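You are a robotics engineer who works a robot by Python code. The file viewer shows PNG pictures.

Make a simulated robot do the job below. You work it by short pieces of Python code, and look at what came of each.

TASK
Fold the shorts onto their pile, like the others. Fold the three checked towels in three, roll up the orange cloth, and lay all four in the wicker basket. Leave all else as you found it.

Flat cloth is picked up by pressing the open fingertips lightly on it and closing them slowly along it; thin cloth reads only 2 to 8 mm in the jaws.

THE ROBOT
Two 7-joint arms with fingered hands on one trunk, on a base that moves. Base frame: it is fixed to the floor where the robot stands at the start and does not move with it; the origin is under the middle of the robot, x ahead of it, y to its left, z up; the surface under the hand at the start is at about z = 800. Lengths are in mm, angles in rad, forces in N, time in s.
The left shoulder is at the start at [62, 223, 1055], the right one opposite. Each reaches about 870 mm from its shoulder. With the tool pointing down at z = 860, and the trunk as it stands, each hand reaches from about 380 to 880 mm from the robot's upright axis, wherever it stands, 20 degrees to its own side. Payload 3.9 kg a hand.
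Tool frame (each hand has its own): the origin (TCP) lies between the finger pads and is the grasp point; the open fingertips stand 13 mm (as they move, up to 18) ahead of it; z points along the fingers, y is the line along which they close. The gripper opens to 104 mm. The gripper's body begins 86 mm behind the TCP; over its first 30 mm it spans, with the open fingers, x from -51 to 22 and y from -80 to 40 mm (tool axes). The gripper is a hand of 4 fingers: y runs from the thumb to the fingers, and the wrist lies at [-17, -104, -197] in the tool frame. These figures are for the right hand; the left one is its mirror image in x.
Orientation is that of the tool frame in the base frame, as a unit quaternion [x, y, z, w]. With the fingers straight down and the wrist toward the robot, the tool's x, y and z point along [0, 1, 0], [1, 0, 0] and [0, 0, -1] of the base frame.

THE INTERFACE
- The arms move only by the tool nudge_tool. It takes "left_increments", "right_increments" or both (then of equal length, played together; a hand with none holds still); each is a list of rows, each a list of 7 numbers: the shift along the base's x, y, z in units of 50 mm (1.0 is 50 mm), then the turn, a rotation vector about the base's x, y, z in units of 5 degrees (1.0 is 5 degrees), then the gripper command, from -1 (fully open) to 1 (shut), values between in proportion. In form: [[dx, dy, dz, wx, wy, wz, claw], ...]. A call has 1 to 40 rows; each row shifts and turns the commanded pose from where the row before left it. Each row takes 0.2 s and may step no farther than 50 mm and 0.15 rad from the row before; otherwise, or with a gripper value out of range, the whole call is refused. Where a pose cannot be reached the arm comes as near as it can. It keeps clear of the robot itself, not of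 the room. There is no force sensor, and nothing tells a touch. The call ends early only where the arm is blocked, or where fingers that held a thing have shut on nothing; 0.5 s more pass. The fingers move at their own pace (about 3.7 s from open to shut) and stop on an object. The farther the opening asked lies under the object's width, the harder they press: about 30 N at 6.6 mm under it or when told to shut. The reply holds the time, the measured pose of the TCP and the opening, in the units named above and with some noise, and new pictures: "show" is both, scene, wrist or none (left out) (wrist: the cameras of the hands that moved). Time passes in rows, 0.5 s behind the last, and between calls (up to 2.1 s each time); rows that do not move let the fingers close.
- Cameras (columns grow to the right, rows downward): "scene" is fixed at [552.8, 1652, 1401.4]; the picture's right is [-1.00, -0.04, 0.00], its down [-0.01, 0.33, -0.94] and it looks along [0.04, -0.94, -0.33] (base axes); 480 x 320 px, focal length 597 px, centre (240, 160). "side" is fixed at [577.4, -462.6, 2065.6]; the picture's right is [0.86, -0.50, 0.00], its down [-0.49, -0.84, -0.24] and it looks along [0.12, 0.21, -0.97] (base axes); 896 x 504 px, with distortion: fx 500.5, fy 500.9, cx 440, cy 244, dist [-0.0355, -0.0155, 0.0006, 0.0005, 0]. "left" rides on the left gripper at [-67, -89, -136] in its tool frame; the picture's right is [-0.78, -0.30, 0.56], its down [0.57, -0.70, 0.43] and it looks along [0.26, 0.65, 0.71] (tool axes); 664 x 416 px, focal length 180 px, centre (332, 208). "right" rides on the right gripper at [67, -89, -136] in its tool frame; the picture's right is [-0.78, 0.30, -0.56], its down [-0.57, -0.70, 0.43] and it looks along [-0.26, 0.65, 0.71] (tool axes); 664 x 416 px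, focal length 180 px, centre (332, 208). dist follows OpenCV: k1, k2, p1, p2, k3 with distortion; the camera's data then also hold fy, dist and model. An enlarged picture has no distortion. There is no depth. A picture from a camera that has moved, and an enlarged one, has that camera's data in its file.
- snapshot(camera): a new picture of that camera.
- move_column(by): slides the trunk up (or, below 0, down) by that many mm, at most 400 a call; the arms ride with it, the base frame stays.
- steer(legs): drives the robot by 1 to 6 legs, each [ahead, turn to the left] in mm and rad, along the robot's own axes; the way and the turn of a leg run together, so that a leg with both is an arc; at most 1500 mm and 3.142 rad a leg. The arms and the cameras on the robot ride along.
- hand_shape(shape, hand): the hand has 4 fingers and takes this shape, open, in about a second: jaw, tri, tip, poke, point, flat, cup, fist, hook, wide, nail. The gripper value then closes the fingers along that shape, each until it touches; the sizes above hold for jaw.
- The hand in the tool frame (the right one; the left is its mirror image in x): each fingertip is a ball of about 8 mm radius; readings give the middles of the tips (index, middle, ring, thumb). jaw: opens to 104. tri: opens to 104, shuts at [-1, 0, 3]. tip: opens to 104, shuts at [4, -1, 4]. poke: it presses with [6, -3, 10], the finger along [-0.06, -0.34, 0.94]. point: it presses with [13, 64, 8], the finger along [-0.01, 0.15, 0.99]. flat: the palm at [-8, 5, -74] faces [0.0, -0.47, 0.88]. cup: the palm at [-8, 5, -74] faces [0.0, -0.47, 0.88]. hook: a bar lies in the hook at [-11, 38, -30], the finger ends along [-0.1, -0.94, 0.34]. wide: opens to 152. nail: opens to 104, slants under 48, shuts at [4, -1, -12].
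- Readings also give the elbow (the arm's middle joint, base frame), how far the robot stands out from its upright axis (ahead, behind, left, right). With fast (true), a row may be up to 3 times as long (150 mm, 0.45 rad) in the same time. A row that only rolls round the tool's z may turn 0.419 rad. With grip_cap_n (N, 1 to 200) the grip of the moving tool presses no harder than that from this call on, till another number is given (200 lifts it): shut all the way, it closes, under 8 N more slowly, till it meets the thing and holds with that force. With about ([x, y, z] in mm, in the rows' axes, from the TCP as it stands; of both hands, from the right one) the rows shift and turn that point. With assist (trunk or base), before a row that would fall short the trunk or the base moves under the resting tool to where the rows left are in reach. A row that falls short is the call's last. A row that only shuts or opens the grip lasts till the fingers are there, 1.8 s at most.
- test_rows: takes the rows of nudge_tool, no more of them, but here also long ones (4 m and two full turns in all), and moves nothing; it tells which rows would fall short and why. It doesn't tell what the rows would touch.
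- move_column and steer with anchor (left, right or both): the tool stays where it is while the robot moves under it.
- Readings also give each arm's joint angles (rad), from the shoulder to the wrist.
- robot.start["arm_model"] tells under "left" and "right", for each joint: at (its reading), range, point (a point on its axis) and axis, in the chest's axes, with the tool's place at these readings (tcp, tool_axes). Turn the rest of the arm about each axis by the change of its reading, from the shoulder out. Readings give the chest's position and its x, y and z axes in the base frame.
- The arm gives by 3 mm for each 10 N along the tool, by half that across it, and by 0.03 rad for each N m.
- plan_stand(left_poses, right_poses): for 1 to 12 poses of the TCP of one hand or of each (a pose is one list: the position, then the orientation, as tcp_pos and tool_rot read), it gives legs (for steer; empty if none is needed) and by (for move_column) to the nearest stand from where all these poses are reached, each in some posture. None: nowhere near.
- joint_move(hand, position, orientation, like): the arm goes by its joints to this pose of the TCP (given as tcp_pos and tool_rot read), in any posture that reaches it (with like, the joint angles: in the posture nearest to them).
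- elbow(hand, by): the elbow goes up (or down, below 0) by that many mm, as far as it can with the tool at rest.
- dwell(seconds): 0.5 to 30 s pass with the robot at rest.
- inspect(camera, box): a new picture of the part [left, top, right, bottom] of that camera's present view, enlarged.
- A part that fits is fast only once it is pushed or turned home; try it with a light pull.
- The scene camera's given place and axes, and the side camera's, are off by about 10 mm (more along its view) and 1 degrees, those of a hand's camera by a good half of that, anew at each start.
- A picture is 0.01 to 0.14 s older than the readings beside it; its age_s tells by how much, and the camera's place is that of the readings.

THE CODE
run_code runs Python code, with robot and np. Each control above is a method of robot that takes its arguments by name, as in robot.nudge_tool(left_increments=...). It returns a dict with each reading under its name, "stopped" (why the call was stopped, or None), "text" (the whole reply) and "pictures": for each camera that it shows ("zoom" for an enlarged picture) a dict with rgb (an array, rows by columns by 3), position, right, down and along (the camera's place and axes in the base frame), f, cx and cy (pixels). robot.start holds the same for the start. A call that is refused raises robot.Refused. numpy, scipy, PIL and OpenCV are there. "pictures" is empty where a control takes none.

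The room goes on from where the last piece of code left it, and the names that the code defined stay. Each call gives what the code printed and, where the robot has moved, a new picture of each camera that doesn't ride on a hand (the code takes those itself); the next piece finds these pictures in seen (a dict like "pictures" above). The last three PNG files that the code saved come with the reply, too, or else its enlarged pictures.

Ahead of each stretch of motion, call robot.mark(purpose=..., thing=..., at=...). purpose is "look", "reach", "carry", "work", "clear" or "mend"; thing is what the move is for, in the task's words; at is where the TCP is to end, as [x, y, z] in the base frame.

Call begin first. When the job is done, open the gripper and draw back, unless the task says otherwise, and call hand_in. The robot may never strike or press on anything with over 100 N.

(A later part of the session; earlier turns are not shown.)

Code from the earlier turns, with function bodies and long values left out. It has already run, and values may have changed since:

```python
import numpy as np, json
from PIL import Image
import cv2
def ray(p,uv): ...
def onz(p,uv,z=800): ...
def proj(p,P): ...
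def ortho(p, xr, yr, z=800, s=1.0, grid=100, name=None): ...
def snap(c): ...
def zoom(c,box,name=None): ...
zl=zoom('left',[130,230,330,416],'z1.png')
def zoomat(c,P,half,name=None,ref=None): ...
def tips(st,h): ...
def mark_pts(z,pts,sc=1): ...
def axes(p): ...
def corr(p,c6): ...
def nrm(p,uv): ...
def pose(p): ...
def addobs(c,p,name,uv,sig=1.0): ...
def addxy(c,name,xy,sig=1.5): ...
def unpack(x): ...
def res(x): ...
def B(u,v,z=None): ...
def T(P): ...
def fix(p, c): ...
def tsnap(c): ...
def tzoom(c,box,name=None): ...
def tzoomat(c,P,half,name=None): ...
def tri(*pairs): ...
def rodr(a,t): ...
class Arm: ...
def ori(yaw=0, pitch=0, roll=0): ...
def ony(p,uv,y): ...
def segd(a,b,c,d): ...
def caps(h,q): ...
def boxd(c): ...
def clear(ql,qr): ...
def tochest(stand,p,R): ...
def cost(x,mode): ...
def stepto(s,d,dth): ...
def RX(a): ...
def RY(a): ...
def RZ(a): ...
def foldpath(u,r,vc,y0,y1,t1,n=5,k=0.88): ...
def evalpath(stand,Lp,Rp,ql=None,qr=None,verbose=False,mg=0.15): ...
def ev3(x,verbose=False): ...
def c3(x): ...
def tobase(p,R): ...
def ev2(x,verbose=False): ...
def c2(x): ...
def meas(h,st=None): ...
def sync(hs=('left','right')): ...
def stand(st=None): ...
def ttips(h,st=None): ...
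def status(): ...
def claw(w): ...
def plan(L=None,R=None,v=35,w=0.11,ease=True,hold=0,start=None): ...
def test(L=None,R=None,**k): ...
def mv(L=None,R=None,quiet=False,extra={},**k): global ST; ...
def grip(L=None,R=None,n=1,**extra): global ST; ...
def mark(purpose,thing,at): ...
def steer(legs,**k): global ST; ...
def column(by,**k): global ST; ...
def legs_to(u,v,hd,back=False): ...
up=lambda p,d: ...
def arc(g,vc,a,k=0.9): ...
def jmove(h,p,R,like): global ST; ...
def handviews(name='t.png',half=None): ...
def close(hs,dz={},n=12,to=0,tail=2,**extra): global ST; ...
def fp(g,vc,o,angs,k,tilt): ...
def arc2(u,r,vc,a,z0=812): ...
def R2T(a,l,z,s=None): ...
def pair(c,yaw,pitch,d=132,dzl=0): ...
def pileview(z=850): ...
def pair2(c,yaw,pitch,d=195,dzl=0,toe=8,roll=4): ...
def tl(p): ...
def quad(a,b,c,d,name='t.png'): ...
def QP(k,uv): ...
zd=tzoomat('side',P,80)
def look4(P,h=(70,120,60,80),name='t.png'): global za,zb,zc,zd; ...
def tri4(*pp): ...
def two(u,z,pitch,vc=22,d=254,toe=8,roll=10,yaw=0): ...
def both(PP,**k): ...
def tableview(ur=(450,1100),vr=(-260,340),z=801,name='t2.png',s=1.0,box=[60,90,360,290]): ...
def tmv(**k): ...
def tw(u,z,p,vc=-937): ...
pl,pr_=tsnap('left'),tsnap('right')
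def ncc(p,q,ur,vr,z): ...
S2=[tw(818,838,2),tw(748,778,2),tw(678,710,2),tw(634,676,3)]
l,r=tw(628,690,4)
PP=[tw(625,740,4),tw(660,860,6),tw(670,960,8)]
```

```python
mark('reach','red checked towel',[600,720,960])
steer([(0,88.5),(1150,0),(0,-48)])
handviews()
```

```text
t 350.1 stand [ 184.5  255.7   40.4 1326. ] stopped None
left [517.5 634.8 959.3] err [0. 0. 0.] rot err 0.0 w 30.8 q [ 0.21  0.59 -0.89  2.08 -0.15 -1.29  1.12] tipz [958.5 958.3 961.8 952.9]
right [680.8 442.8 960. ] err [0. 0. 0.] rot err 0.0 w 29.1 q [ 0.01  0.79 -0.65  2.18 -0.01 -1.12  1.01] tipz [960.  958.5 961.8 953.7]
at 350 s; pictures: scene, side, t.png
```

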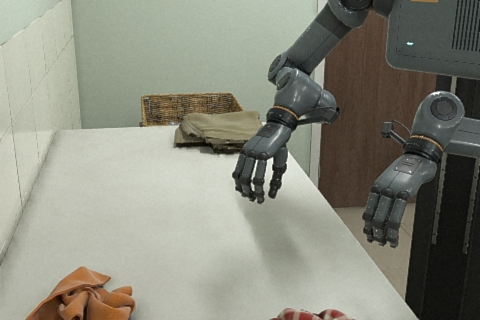

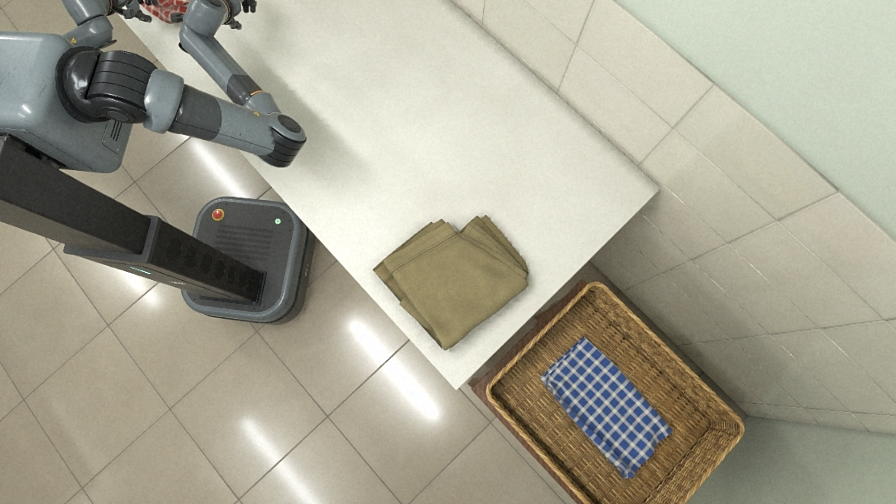

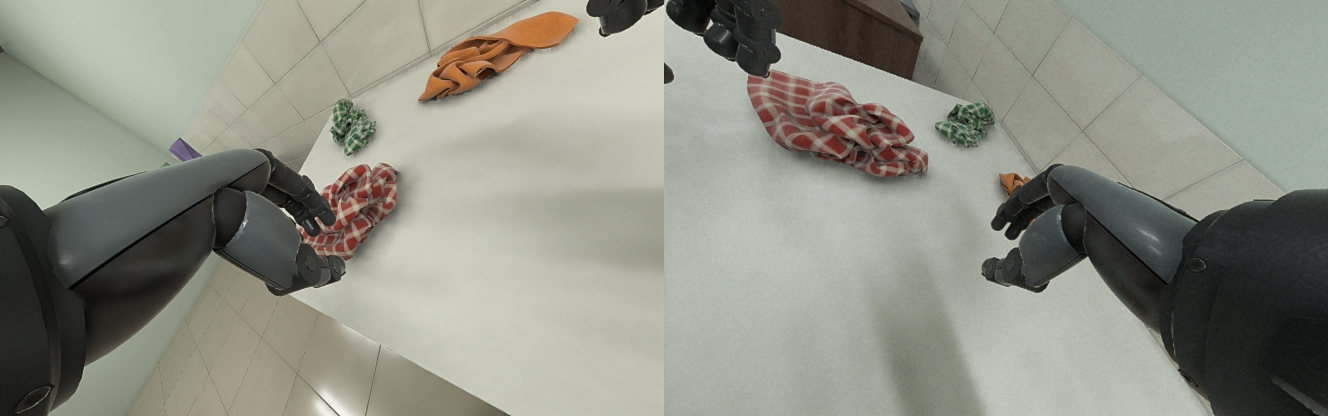

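```python
za=tzoom('left',[270,150,430,275]); zb=tzoom('right',[70,55,280,195]); zc=tzoom('scene',[240,240,400,320]); zd=tzoom('side',[100,0,250,84]); quad(za,zb,zc,zd)
Image.fromarray(np.hstack([ortho(p,(430,850),(620,1020),z=805,s=1.5,grid=50) for p in (zb,fix(zl,'left'))])).save('t2.png')
```

```text
at 350 s; pictures: t.png, t2.png
```

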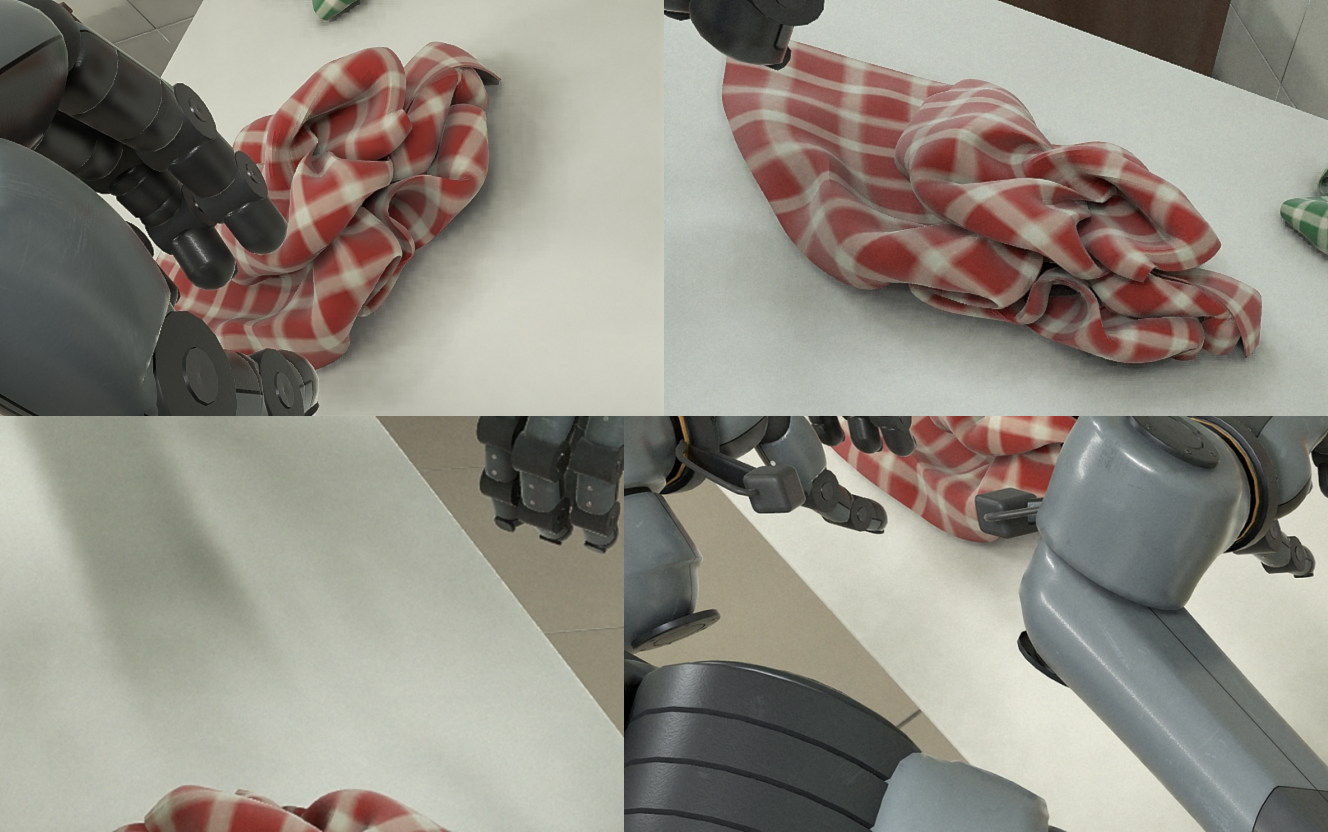

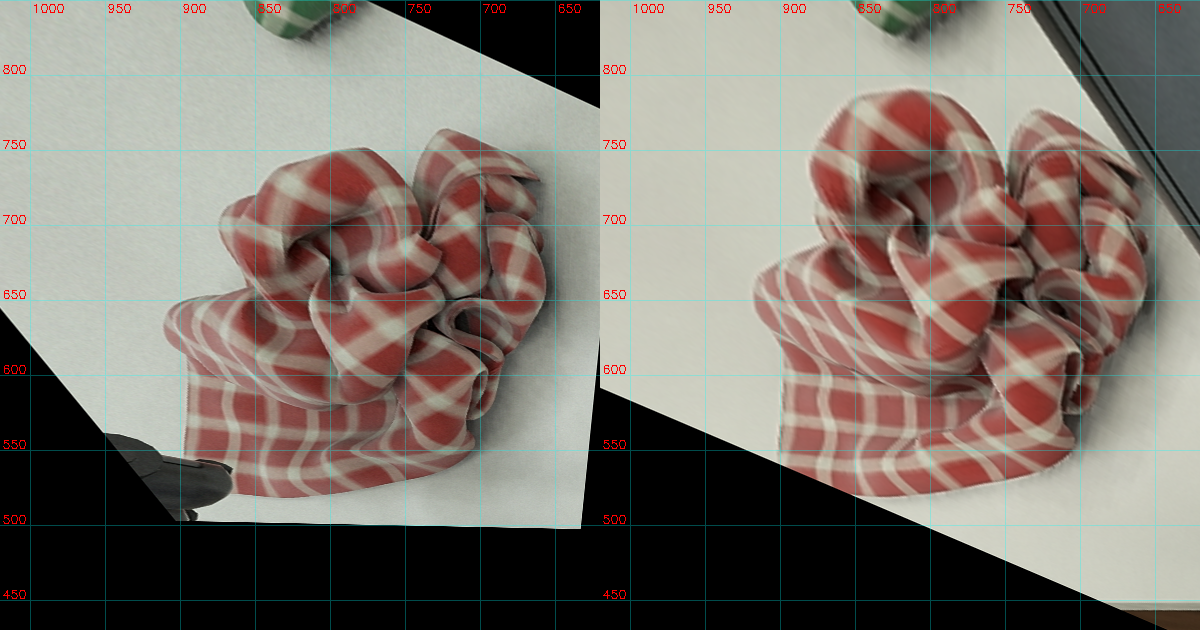

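```python
look4([735,685,815],(56,56,60,75))
```

```text
at 350 s; pictures: t.png
```

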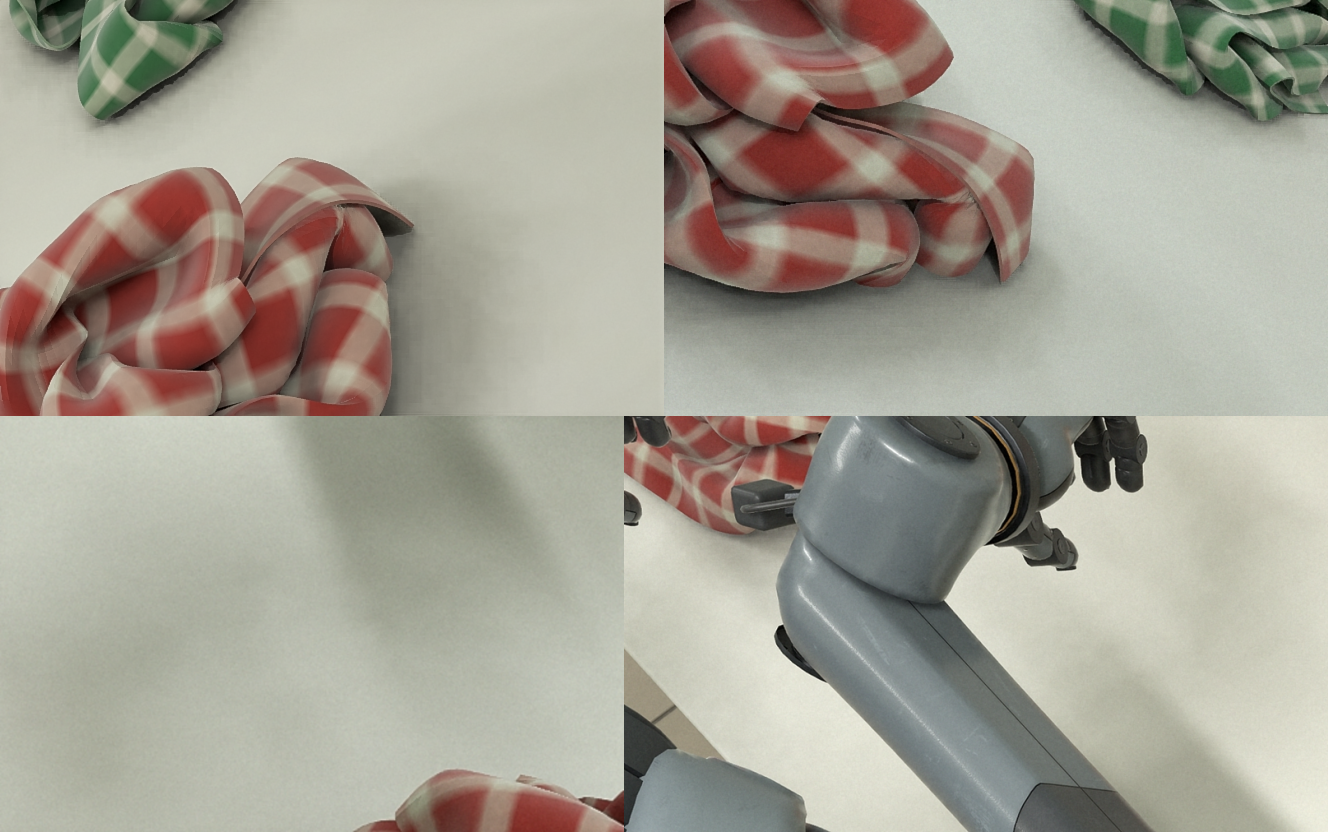

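```python
print(status())
import inspect as _ins
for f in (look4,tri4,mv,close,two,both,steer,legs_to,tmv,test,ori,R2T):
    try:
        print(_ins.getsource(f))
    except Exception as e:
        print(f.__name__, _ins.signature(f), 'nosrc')
look4((660,760,820),(230,230,260,260))
```

```text
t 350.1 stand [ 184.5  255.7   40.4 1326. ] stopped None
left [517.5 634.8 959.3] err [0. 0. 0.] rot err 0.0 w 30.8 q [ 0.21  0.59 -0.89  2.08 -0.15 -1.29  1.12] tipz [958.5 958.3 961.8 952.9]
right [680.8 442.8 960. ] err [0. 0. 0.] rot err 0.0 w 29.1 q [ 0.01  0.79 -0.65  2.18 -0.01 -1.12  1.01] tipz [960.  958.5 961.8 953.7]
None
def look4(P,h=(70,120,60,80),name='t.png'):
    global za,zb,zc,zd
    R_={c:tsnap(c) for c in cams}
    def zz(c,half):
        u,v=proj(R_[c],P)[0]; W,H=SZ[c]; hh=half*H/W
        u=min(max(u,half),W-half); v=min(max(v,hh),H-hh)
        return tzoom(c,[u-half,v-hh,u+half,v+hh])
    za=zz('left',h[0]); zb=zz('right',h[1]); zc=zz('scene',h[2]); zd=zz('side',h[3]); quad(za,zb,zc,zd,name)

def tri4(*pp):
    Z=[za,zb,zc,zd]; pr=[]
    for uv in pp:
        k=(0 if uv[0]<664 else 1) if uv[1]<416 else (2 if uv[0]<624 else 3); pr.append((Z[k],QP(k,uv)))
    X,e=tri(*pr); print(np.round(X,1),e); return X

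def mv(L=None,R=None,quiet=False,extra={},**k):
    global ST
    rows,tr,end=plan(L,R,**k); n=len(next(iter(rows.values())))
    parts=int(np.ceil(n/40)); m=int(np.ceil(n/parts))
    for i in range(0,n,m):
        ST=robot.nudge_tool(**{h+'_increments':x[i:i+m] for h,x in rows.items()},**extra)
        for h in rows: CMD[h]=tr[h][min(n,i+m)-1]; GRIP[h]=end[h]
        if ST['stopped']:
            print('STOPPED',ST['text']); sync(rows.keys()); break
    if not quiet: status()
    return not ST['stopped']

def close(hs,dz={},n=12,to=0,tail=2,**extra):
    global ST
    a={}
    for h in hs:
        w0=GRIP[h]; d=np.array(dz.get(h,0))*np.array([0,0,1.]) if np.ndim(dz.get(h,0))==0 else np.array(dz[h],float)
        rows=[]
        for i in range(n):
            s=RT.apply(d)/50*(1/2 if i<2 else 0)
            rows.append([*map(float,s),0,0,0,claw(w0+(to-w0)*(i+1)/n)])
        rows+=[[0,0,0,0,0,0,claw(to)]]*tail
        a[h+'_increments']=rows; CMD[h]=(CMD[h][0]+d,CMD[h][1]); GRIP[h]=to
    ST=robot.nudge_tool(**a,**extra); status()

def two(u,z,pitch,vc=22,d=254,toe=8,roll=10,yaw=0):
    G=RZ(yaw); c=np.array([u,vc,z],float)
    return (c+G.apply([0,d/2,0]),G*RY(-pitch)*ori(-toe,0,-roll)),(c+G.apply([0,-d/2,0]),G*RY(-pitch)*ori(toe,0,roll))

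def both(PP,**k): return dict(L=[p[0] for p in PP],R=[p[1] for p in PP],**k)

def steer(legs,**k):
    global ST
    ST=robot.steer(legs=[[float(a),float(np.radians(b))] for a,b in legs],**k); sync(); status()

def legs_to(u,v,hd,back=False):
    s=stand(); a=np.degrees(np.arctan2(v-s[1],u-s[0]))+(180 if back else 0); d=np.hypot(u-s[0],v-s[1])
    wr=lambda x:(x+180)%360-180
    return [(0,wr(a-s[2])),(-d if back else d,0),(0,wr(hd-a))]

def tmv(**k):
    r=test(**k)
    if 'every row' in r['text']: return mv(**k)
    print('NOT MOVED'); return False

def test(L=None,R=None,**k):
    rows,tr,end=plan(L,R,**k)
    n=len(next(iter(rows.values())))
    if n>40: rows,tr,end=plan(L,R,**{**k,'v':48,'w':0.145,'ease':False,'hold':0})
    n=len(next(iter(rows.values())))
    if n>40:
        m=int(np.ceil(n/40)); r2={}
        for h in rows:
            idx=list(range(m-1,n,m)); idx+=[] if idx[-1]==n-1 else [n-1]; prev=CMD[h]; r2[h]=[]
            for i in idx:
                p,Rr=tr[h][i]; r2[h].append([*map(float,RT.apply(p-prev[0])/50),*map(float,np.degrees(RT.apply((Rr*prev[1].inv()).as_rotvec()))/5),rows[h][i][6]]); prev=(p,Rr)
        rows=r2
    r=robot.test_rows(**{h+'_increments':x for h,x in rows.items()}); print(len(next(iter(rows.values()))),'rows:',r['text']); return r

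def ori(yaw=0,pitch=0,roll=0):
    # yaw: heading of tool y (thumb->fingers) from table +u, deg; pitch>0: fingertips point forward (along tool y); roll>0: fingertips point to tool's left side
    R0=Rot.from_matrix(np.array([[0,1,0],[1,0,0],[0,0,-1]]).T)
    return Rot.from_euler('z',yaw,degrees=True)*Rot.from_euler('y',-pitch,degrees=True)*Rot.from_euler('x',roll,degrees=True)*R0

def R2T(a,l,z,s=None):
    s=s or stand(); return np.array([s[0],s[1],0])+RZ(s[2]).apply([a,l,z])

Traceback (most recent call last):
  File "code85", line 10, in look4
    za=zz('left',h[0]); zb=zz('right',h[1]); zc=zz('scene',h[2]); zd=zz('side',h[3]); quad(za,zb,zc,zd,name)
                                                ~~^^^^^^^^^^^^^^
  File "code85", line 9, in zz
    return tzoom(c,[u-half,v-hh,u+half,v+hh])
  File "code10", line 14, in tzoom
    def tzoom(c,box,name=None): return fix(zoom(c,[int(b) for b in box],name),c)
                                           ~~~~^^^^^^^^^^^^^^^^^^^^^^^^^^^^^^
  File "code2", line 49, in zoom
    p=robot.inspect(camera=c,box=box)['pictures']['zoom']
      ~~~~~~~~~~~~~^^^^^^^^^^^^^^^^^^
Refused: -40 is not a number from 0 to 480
at 350 s; pictures: 632_zoom.png, 633_zoom.png
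```

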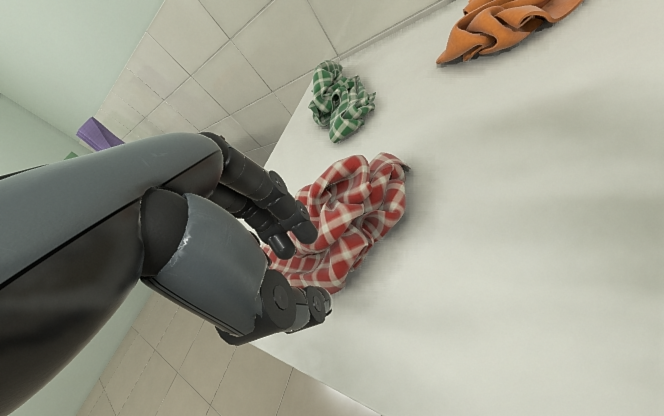

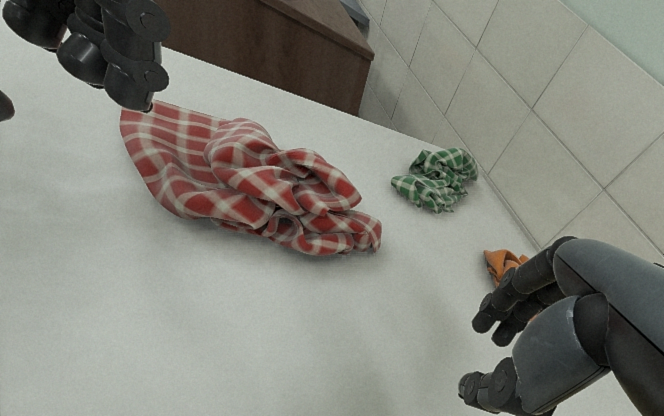

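```python
look4((725,680,815),(40,45,50,80))
```

```text
at 350 s; pictures: t.png
```

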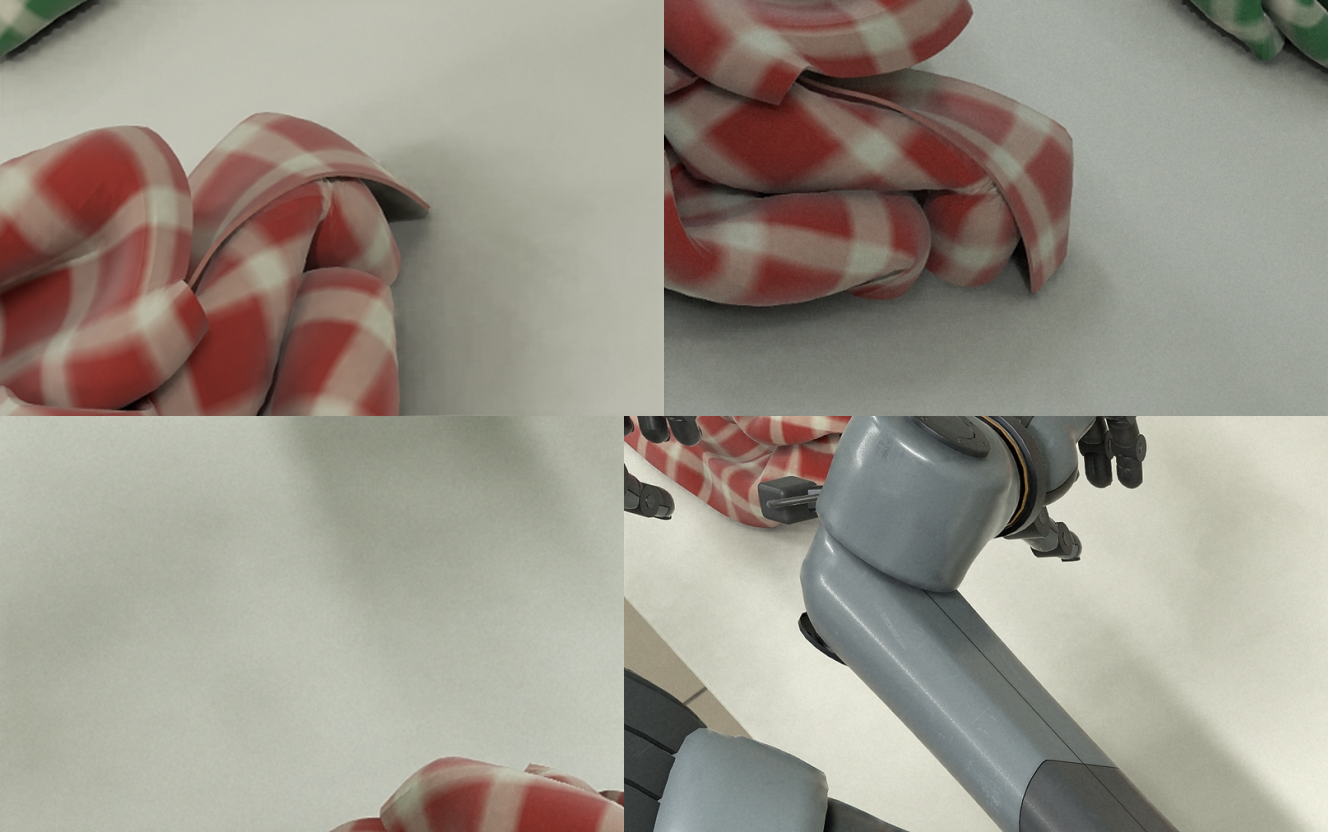

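```python
tip=tri4((430,208),(1035,292))
e1=tri4((186,282),(808,68)); e2=tri4((207,328),(782,104))
cr=tri4((327,182),(993,187))
look4((560,860,805),(60,70,70,80))
```

```text
[730.1 660.2 805.9] [0.6, 0.6]
[668.7 682.7 858.1] [1.0, 1.0]
[664.9 682.  847.1] [0.8, 0.8]
[712.9 670.  836.5] [1.0, 1.0]
at 350 s; pictures: t.png
```

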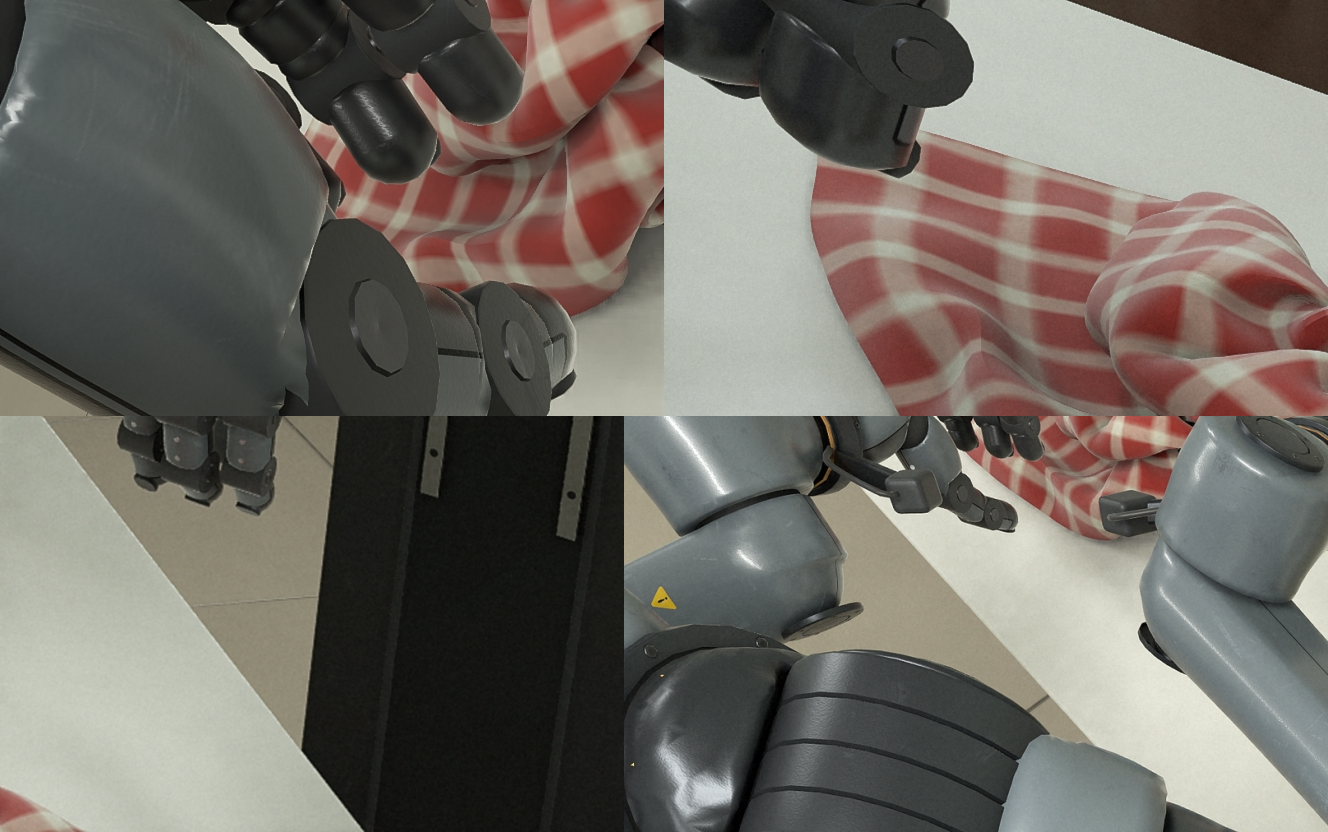

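```python
pr=tzoomat('right',(600,820,802),110)
ortho(pr,(480,800),(620,960),802,2.5,50,'a.png')
ps=tzoomat('side',(710,-940,672),70,'b.png')
```

```text
at 350 s; pictures: a.png, b.png
```

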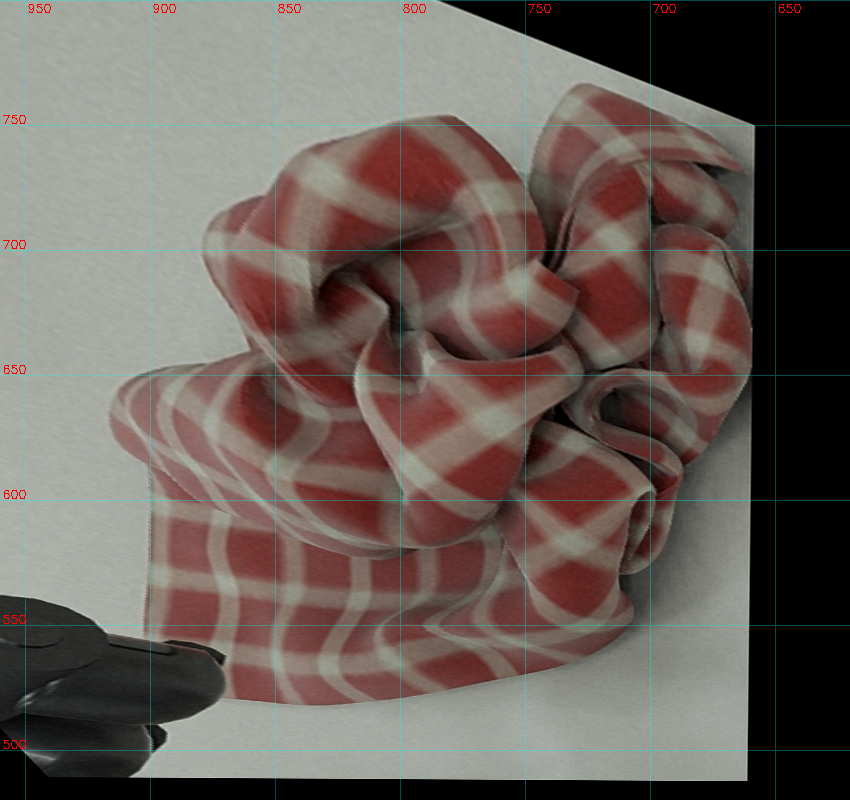

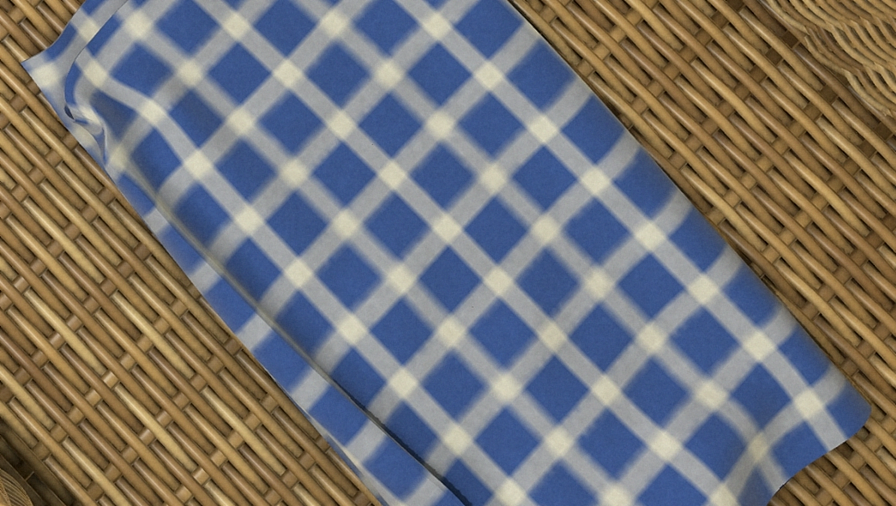

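```python
for d_ in (60,100,140,180):
    # emulate the drive by shifting the target back
    sh=RZ(40.4).apply([d_,0,0])
    print(d_); test(L=[(np.array([565,870,900.])-sh,ori(0,3,0),40),(np.array([565,870,805.])-sh,ori(0,3,0),40)])
```

```text
60
11 rows: every row is in reach
left fingertips at the last pose, as now bent (base frame): [[348.0, 921.0, 803.0], [344.0, 941.0, 803.0], [339.0, 960.0, 807.0], [300.0, 920.0, 801.0]]
100
11 rows: every row is in reach
left fingertips at the last pose, as now bent (base frame): [[324.0, 889.0, 803.0], [320.0, 909.0, 803.0], [315.0, 928.0, 807.0], [277.0, 888.0, 801.0]]
140
11 rows: every row is in reach
left fingertips at the last pose, as now bent (base frame): [[300.0, 857.0, 803.0], [296.0, 877.0, 803.0], [291.0, 896.0, 807.0], [252.0, 856.0, 801.0]]
180
11 rows: every row is in reach
left fingertips at the last pose, as now bent (base frame): [[276.0, 825.0, 803.0], [272.0, 845.0, 803.0], [267.0, 864.0, 807.0], [228.0, 824.0, 801.0]]
at 350 s; pictures: scene, side
```

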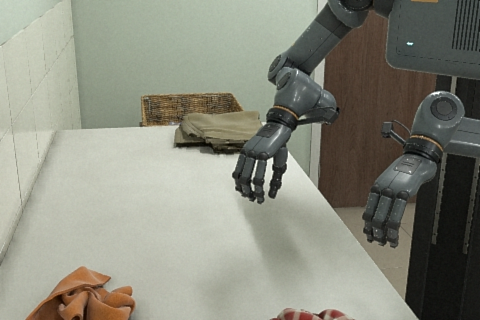

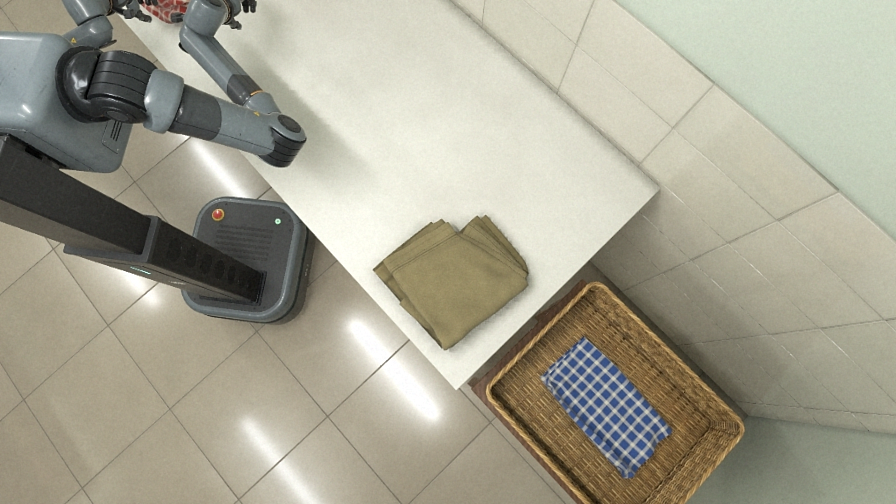

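```python
for yw in (0,8):
    test(L=[(np.array([555,860,900.]),ori(yw,3,0),40),(np.array([565,870,803.]),ori(yw,3,0),40)])
```

```text
12 rows: every row is in reach
left fingertips at the last pose, as now bent (base frame): [[384.0, 969.0, 801.0], [380.0, 989.0, 801.0], [375.0, 1008.0, 805.0], [337.0, 968.0, 799.0]]
12 rows: every row is in reach
left fingertips at the last pose, as now bent (base frame): [[385.0, 973.0, 801.0], [377.0, 991.0, 801.0], [370.0, 1010.0, 805.0], [337.0, 964.0, 799.0]]
at 350 s; pictures: scene, side
```

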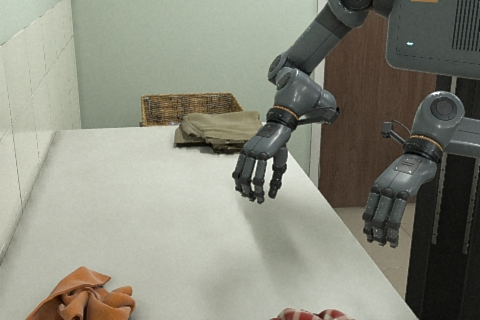

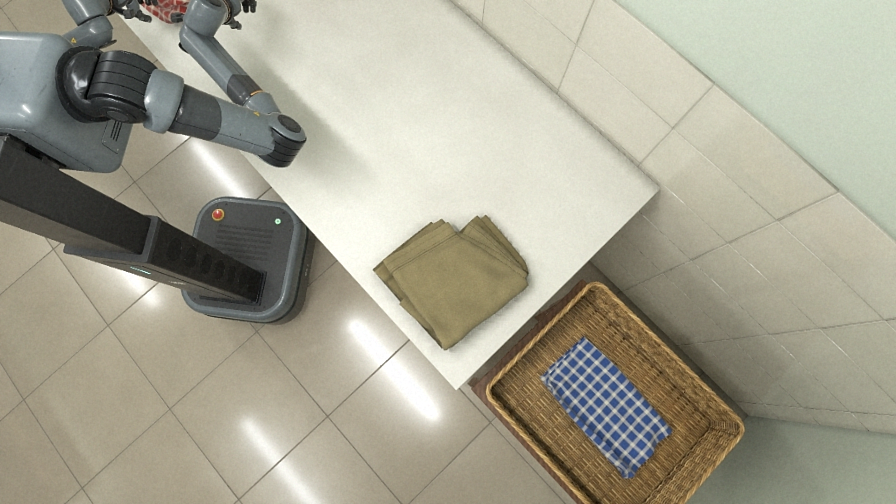

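```python
mark('reach','red checked towel',(565,872,806))
mv(L=[((550,830,935),ori(8,4,0),38),((565,872,860),ori(0,3,0),38)],v=40)
pl=tsnap('left')
pz=tzoomat('left',(565,870,801),70)
im=ortho(pz,(490,660),(790,940),801,4,25)
for t in ttips('left'):
    cv2.circle(im,(int((940-t[1])*4),int((660-t[0])*4)),32,(255,255,0),2)
Image.fromarray(im).save('a.png'); Image.fromarray(pz['rgb']).save('b.png'); print(np.round(ttips('left')))
```

```text
t 352.4 stand [ 184.4  255.8   40.4 1325.8] stopped None
left [565.6 871.8 860.5] err [ 0.6 -0.2  0.5] rot err 0.4 w 37.0 q [ 0.75  0.68 -0.89  1.06  1.38 -0.64 -0.48] tipz [858.9 857.9 862.  856.2]
right [680.7 442.9 960.1] err [-0.1  0.1  0.1] rot err 0.1 w 29.1 q [ 0.01  0.79 -0.65  2.18 -0.01 -1.12  1.01] tipz [960.1 958.7 961.9 953.7]
[[593. 862. 859.]
 [592. 883. 858.]
 [592. 904. 862.]
 [538. 871. 856.]]
at 352 s; pictures: scene, side, a.png, b.png
```

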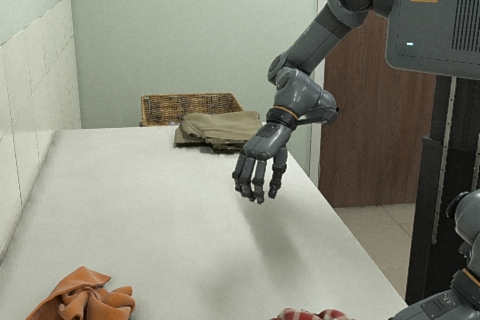

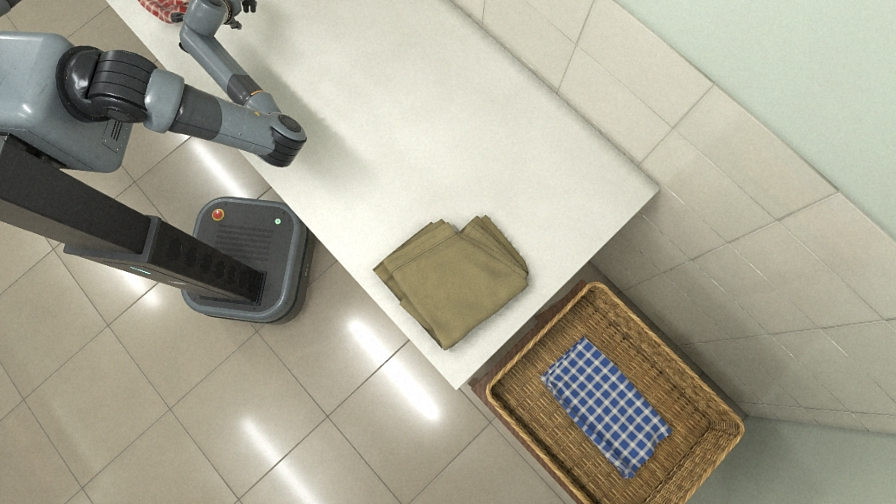

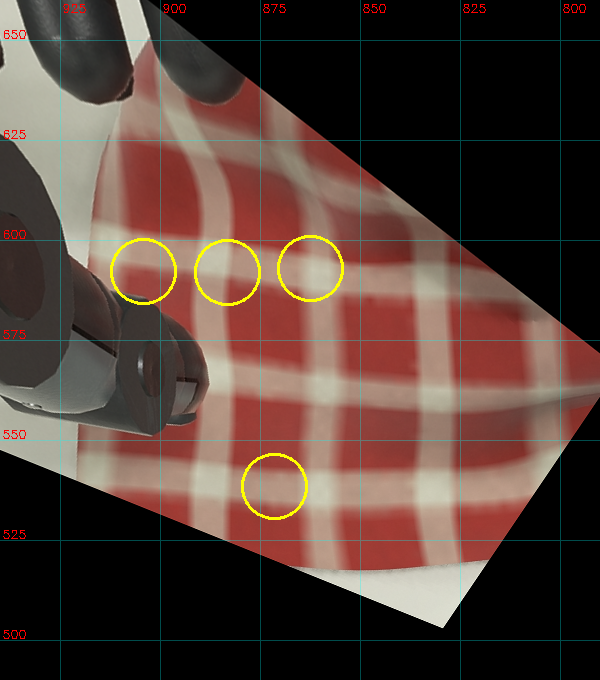

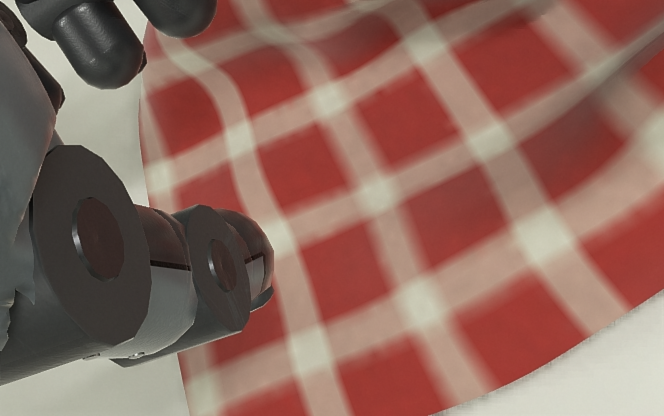

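```python
ok=tmv(L=[((566,883,825),ori(0,3,0),38),((566,884,806),ori(0,3,0),38)],v=18)
print(np.round(ttips('left'),1))
```

```text
5 rows: every row is in reach
left fingertips at the last pose, as now bent (base frame): [[386.0, 984.0, 804.0], [381.0, 1004.0, 804.0], [377.0, 1024.0, 808.0], [330.0, 981.0, 802.0]]
t 353.9 stand [ 183.1  254.4   40.4 1325.9] stopped None
left [566.7 884.4 811.4] err [0.7 0.4 5.4] rot err 0.2 w 37.8 q [ 0.84  0.46 -0.81  0.6   1.56 -0.65 -0.87] tipz [809.6 808.8 813.  807.2]
right [680.  441.8 960.5] err [-0.8 -0.9  0.5] rot err 0.2 w 29.1 q [ 0.01  0.79 -0.65  2.18 -0.01 -1.12  1.01] tipz [960.6 959.1 962.4 954.1]
[[594.  874.9 809.6]
 [593.1 895.6 808.8]
 [593.2 916.7 813. ]
 [539.5 884.2 807.2]]
at 354 s; pictures: scene, side
```

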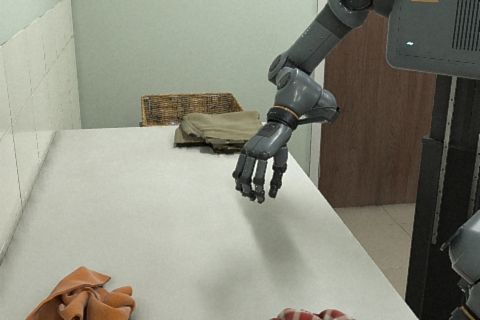

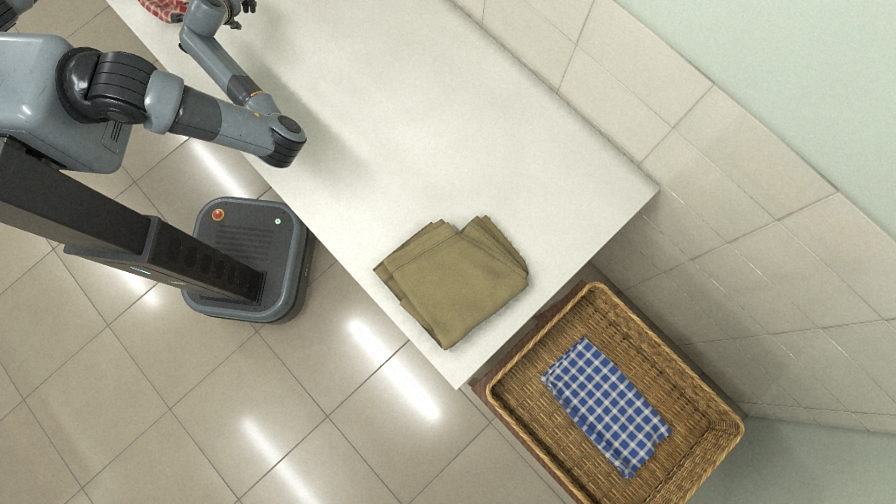

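```python
close(['left'],{'left':1},n=9)
print(np.round(ttips('left'),1))
look4((566,884,812),(50,50,70,80))
```

```text
t 357.0 stand [ 183.9  255.3   40.4 1325.8] stopped None
left [567.  884.2 809.2] err [1.  0.2 2.2] rot err 0.2 w 3.4 q [ 0.84  0.46 -0.8   0.6   1.56 -0.64 -0.88] tipz [806.  807.4 809.5 811.4]
right [680.7 442.3 960.3] err [-0.1 -0.5  0.3] rot err 0.1 w 29.1 q [ 0.01  0.79 -0.65  2.18 -0.01 -1.12  1.01] tipz [960.3 958.9 962.1 953.9]
[[575.8 877.6 806. ]
 [575.3 895.6 807.4]
 [573.4 914.2 809.5]
 [571.2 885.4 811.4]]
at 357 s; pictures: scene, side, t.png
```

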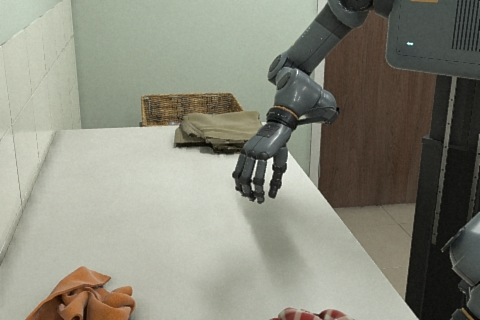

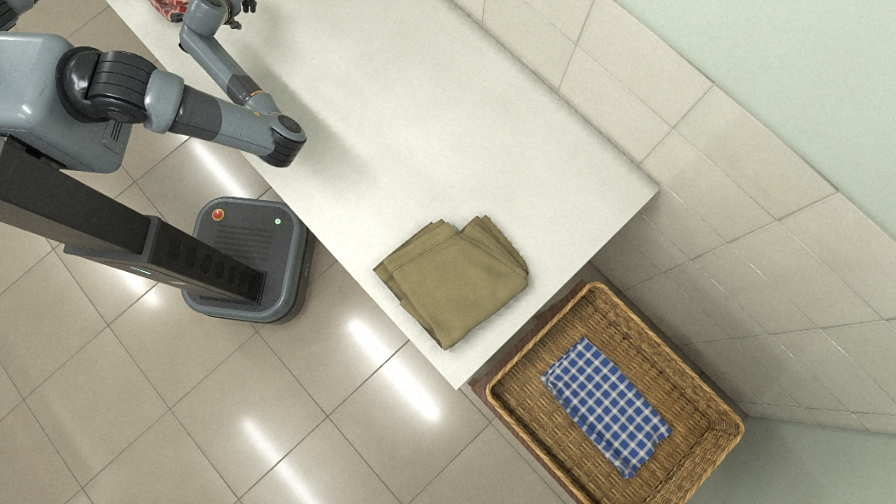

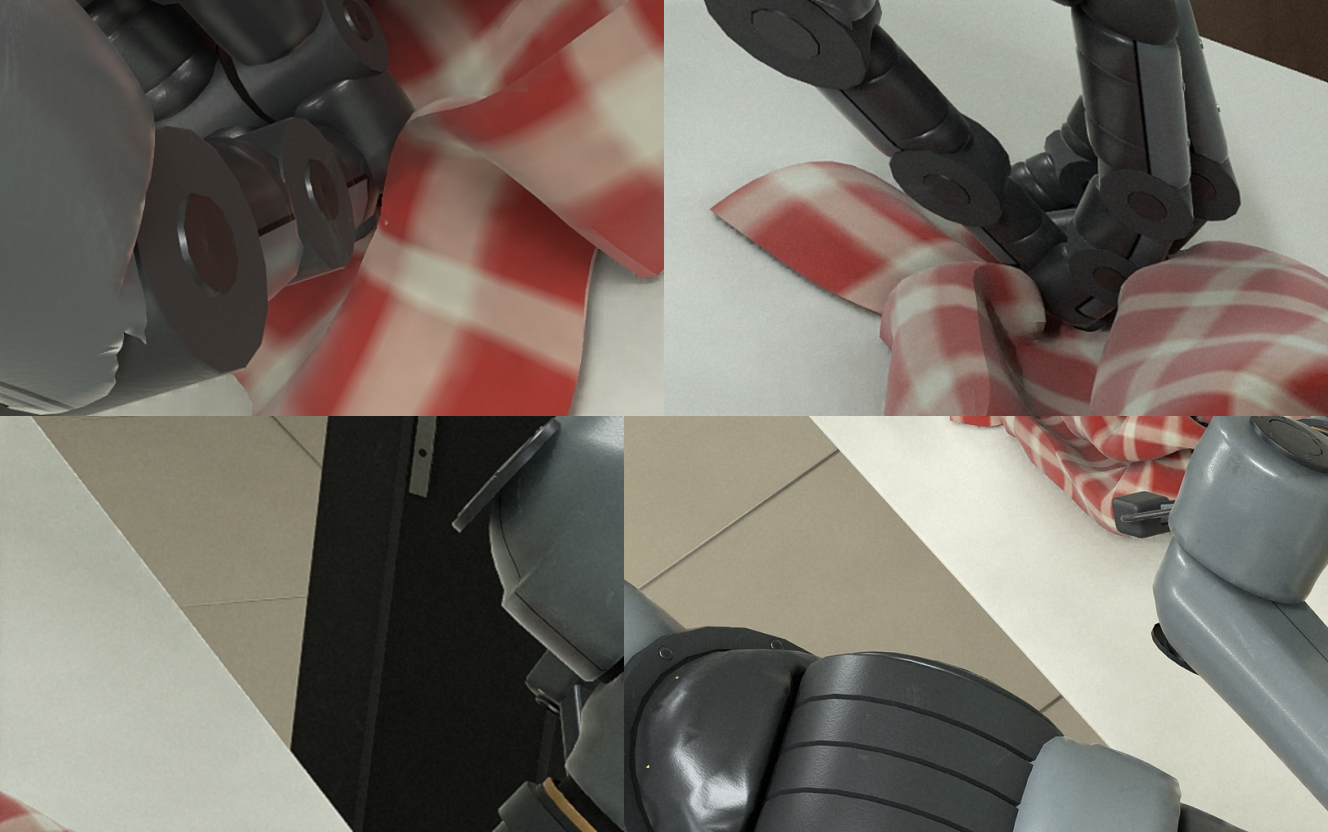

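```python
mark('carry','red checked towel',(640,620,1400))
mv(L=[((568,880,860),ori(0,3,0),0)],v=25)
print(np.round(ttips('left'),1))
look4((566,884,835),(70,60,70,80))
```

```text
STOPPED time: 358.2
left_tcp_pos: [359.2, 983.8, 859.2]
left_tool_rot: [0.625, 0.78, 0.02, 0.017]
left_width: 0.0
left_shape: jaw
left_fingertips: [[-7.0, 6.9, 4.5], [11.2, 6.8, 4.3], [29.6, 4.0, -0.4], [0.1, -4.0, 2.2]]
left_joint angles: [0.785, 0.663, -0.904, 0.99, 1.443, -0.649, -0.546]
left_elbow: [17.9, 736.9, 1179.0]
right_tcp_pos: [566.5, 581.9, 960.3]
right_tool_rot: [0.318, 0.945, 0.071, 0.007]
right_width: 29.1
right_shape: jaw
right_fingertips: [[8.7, 23.3, 3.5], [-11.0, 22.8, 4.3], [-30.9, 23.2, 0.4], [0.2, -23.7, 3.1]]
right_joint angles: [0.012, 0.794, -0.653, 2.18, -0.01, -1.119, 1.012]
right_elbow: [514.9, 118.0, 1110.1]
left joints allow a turn about the tool's z of: [0.349, 0.0]
trunk travel left (down, up): [-778.0, 162.0]
robot x, y, heading: [126.0, 290.6, 0.924]
stands out: [760.0, 240.0, 430.0, 490.0]
chest position: [123.3, 290.1, 1325.4]
chest axes: [[0.5998, 0.8002, 0.0], [-0.8002, 0.5998, -0.0001], [0.0, 0.0001, 1.0]]
stopped in row 4 (left hand): the held thing left the tool; the commanded pose is now the measured one
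t 358.2 stand [ 184.2  255.8   40.4 1325.4] stopped stopped in row 4 (left hand): the held thing left the tool; the commanded pose is now the measured one
left [567.2 880.5 859.2] err [0. 0. 0.] rot err 0.0 w 0.0 q [ 0.78  0.66 -0.9   0.99  1.44 -0.65 -0.55] tipz [855.1 855.2 859.8 856.8]
right [680.8 442.8 960.3] err [0.  0.  0.3] rot err 0.1 w 29.1 q [ 0.01  0.79 -0.65  2.18 -0.01 -1.12  1.01] tipz [960.3 958.9 962.1 953.9]
[[574.3 873.4 855.1]
 [574.2 891.6 855.2]
 [571.2 910.1 859.8]
 [563.3 880.6 856.8]]
at 358 s; pictures: scene, side, t.png
```

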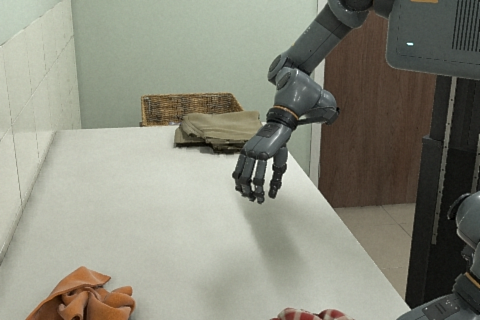

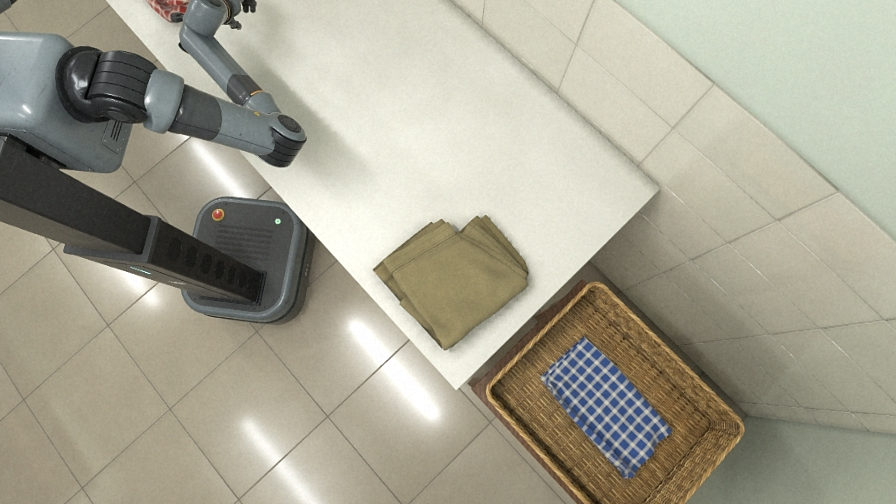

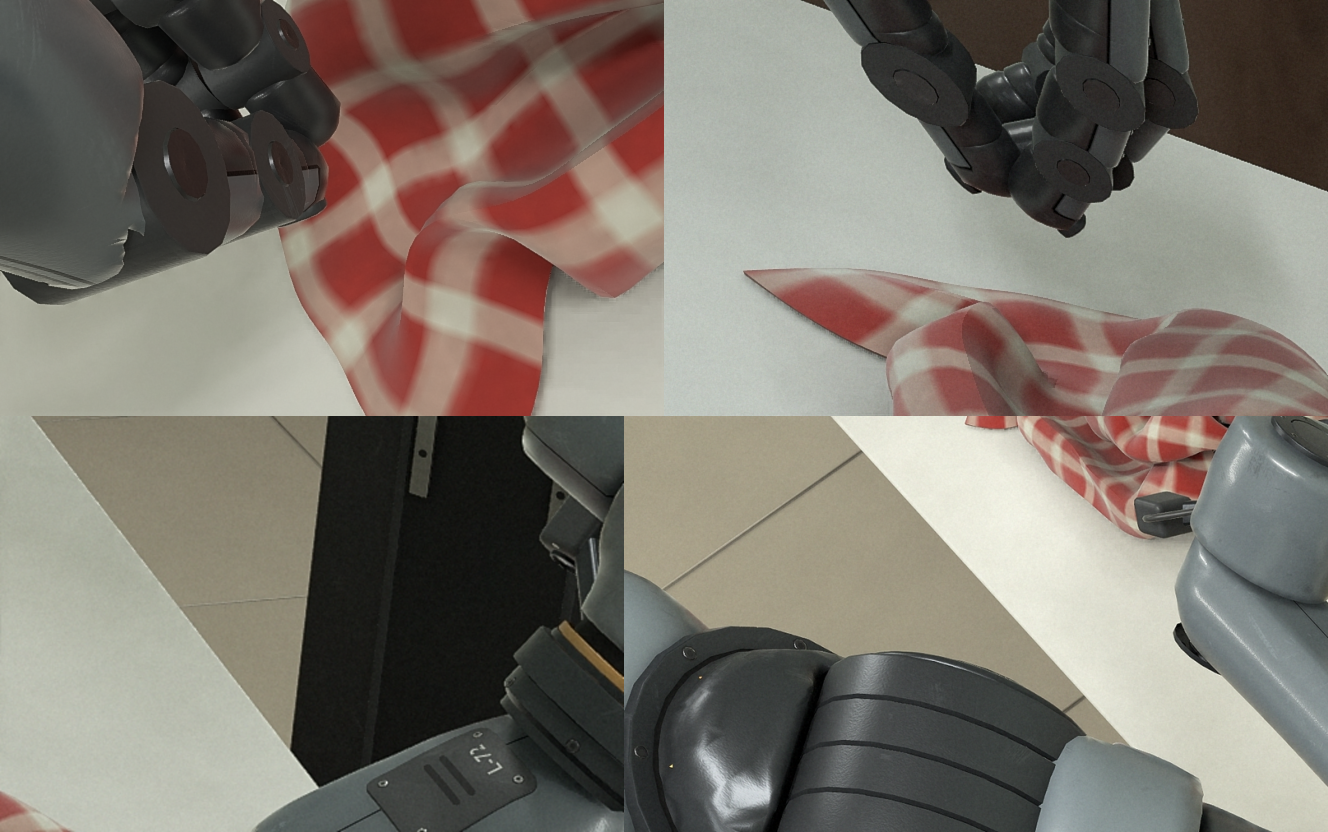

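```python
look4((545,875,812),(75,45,70,80))
pz=tzoomat('left',(545,870,801),110)
im=ortho(pz,(450,660),(770,960),801,4,25,'a.png')
```

```text
at 358 s; pictures: t.png, a.png
```

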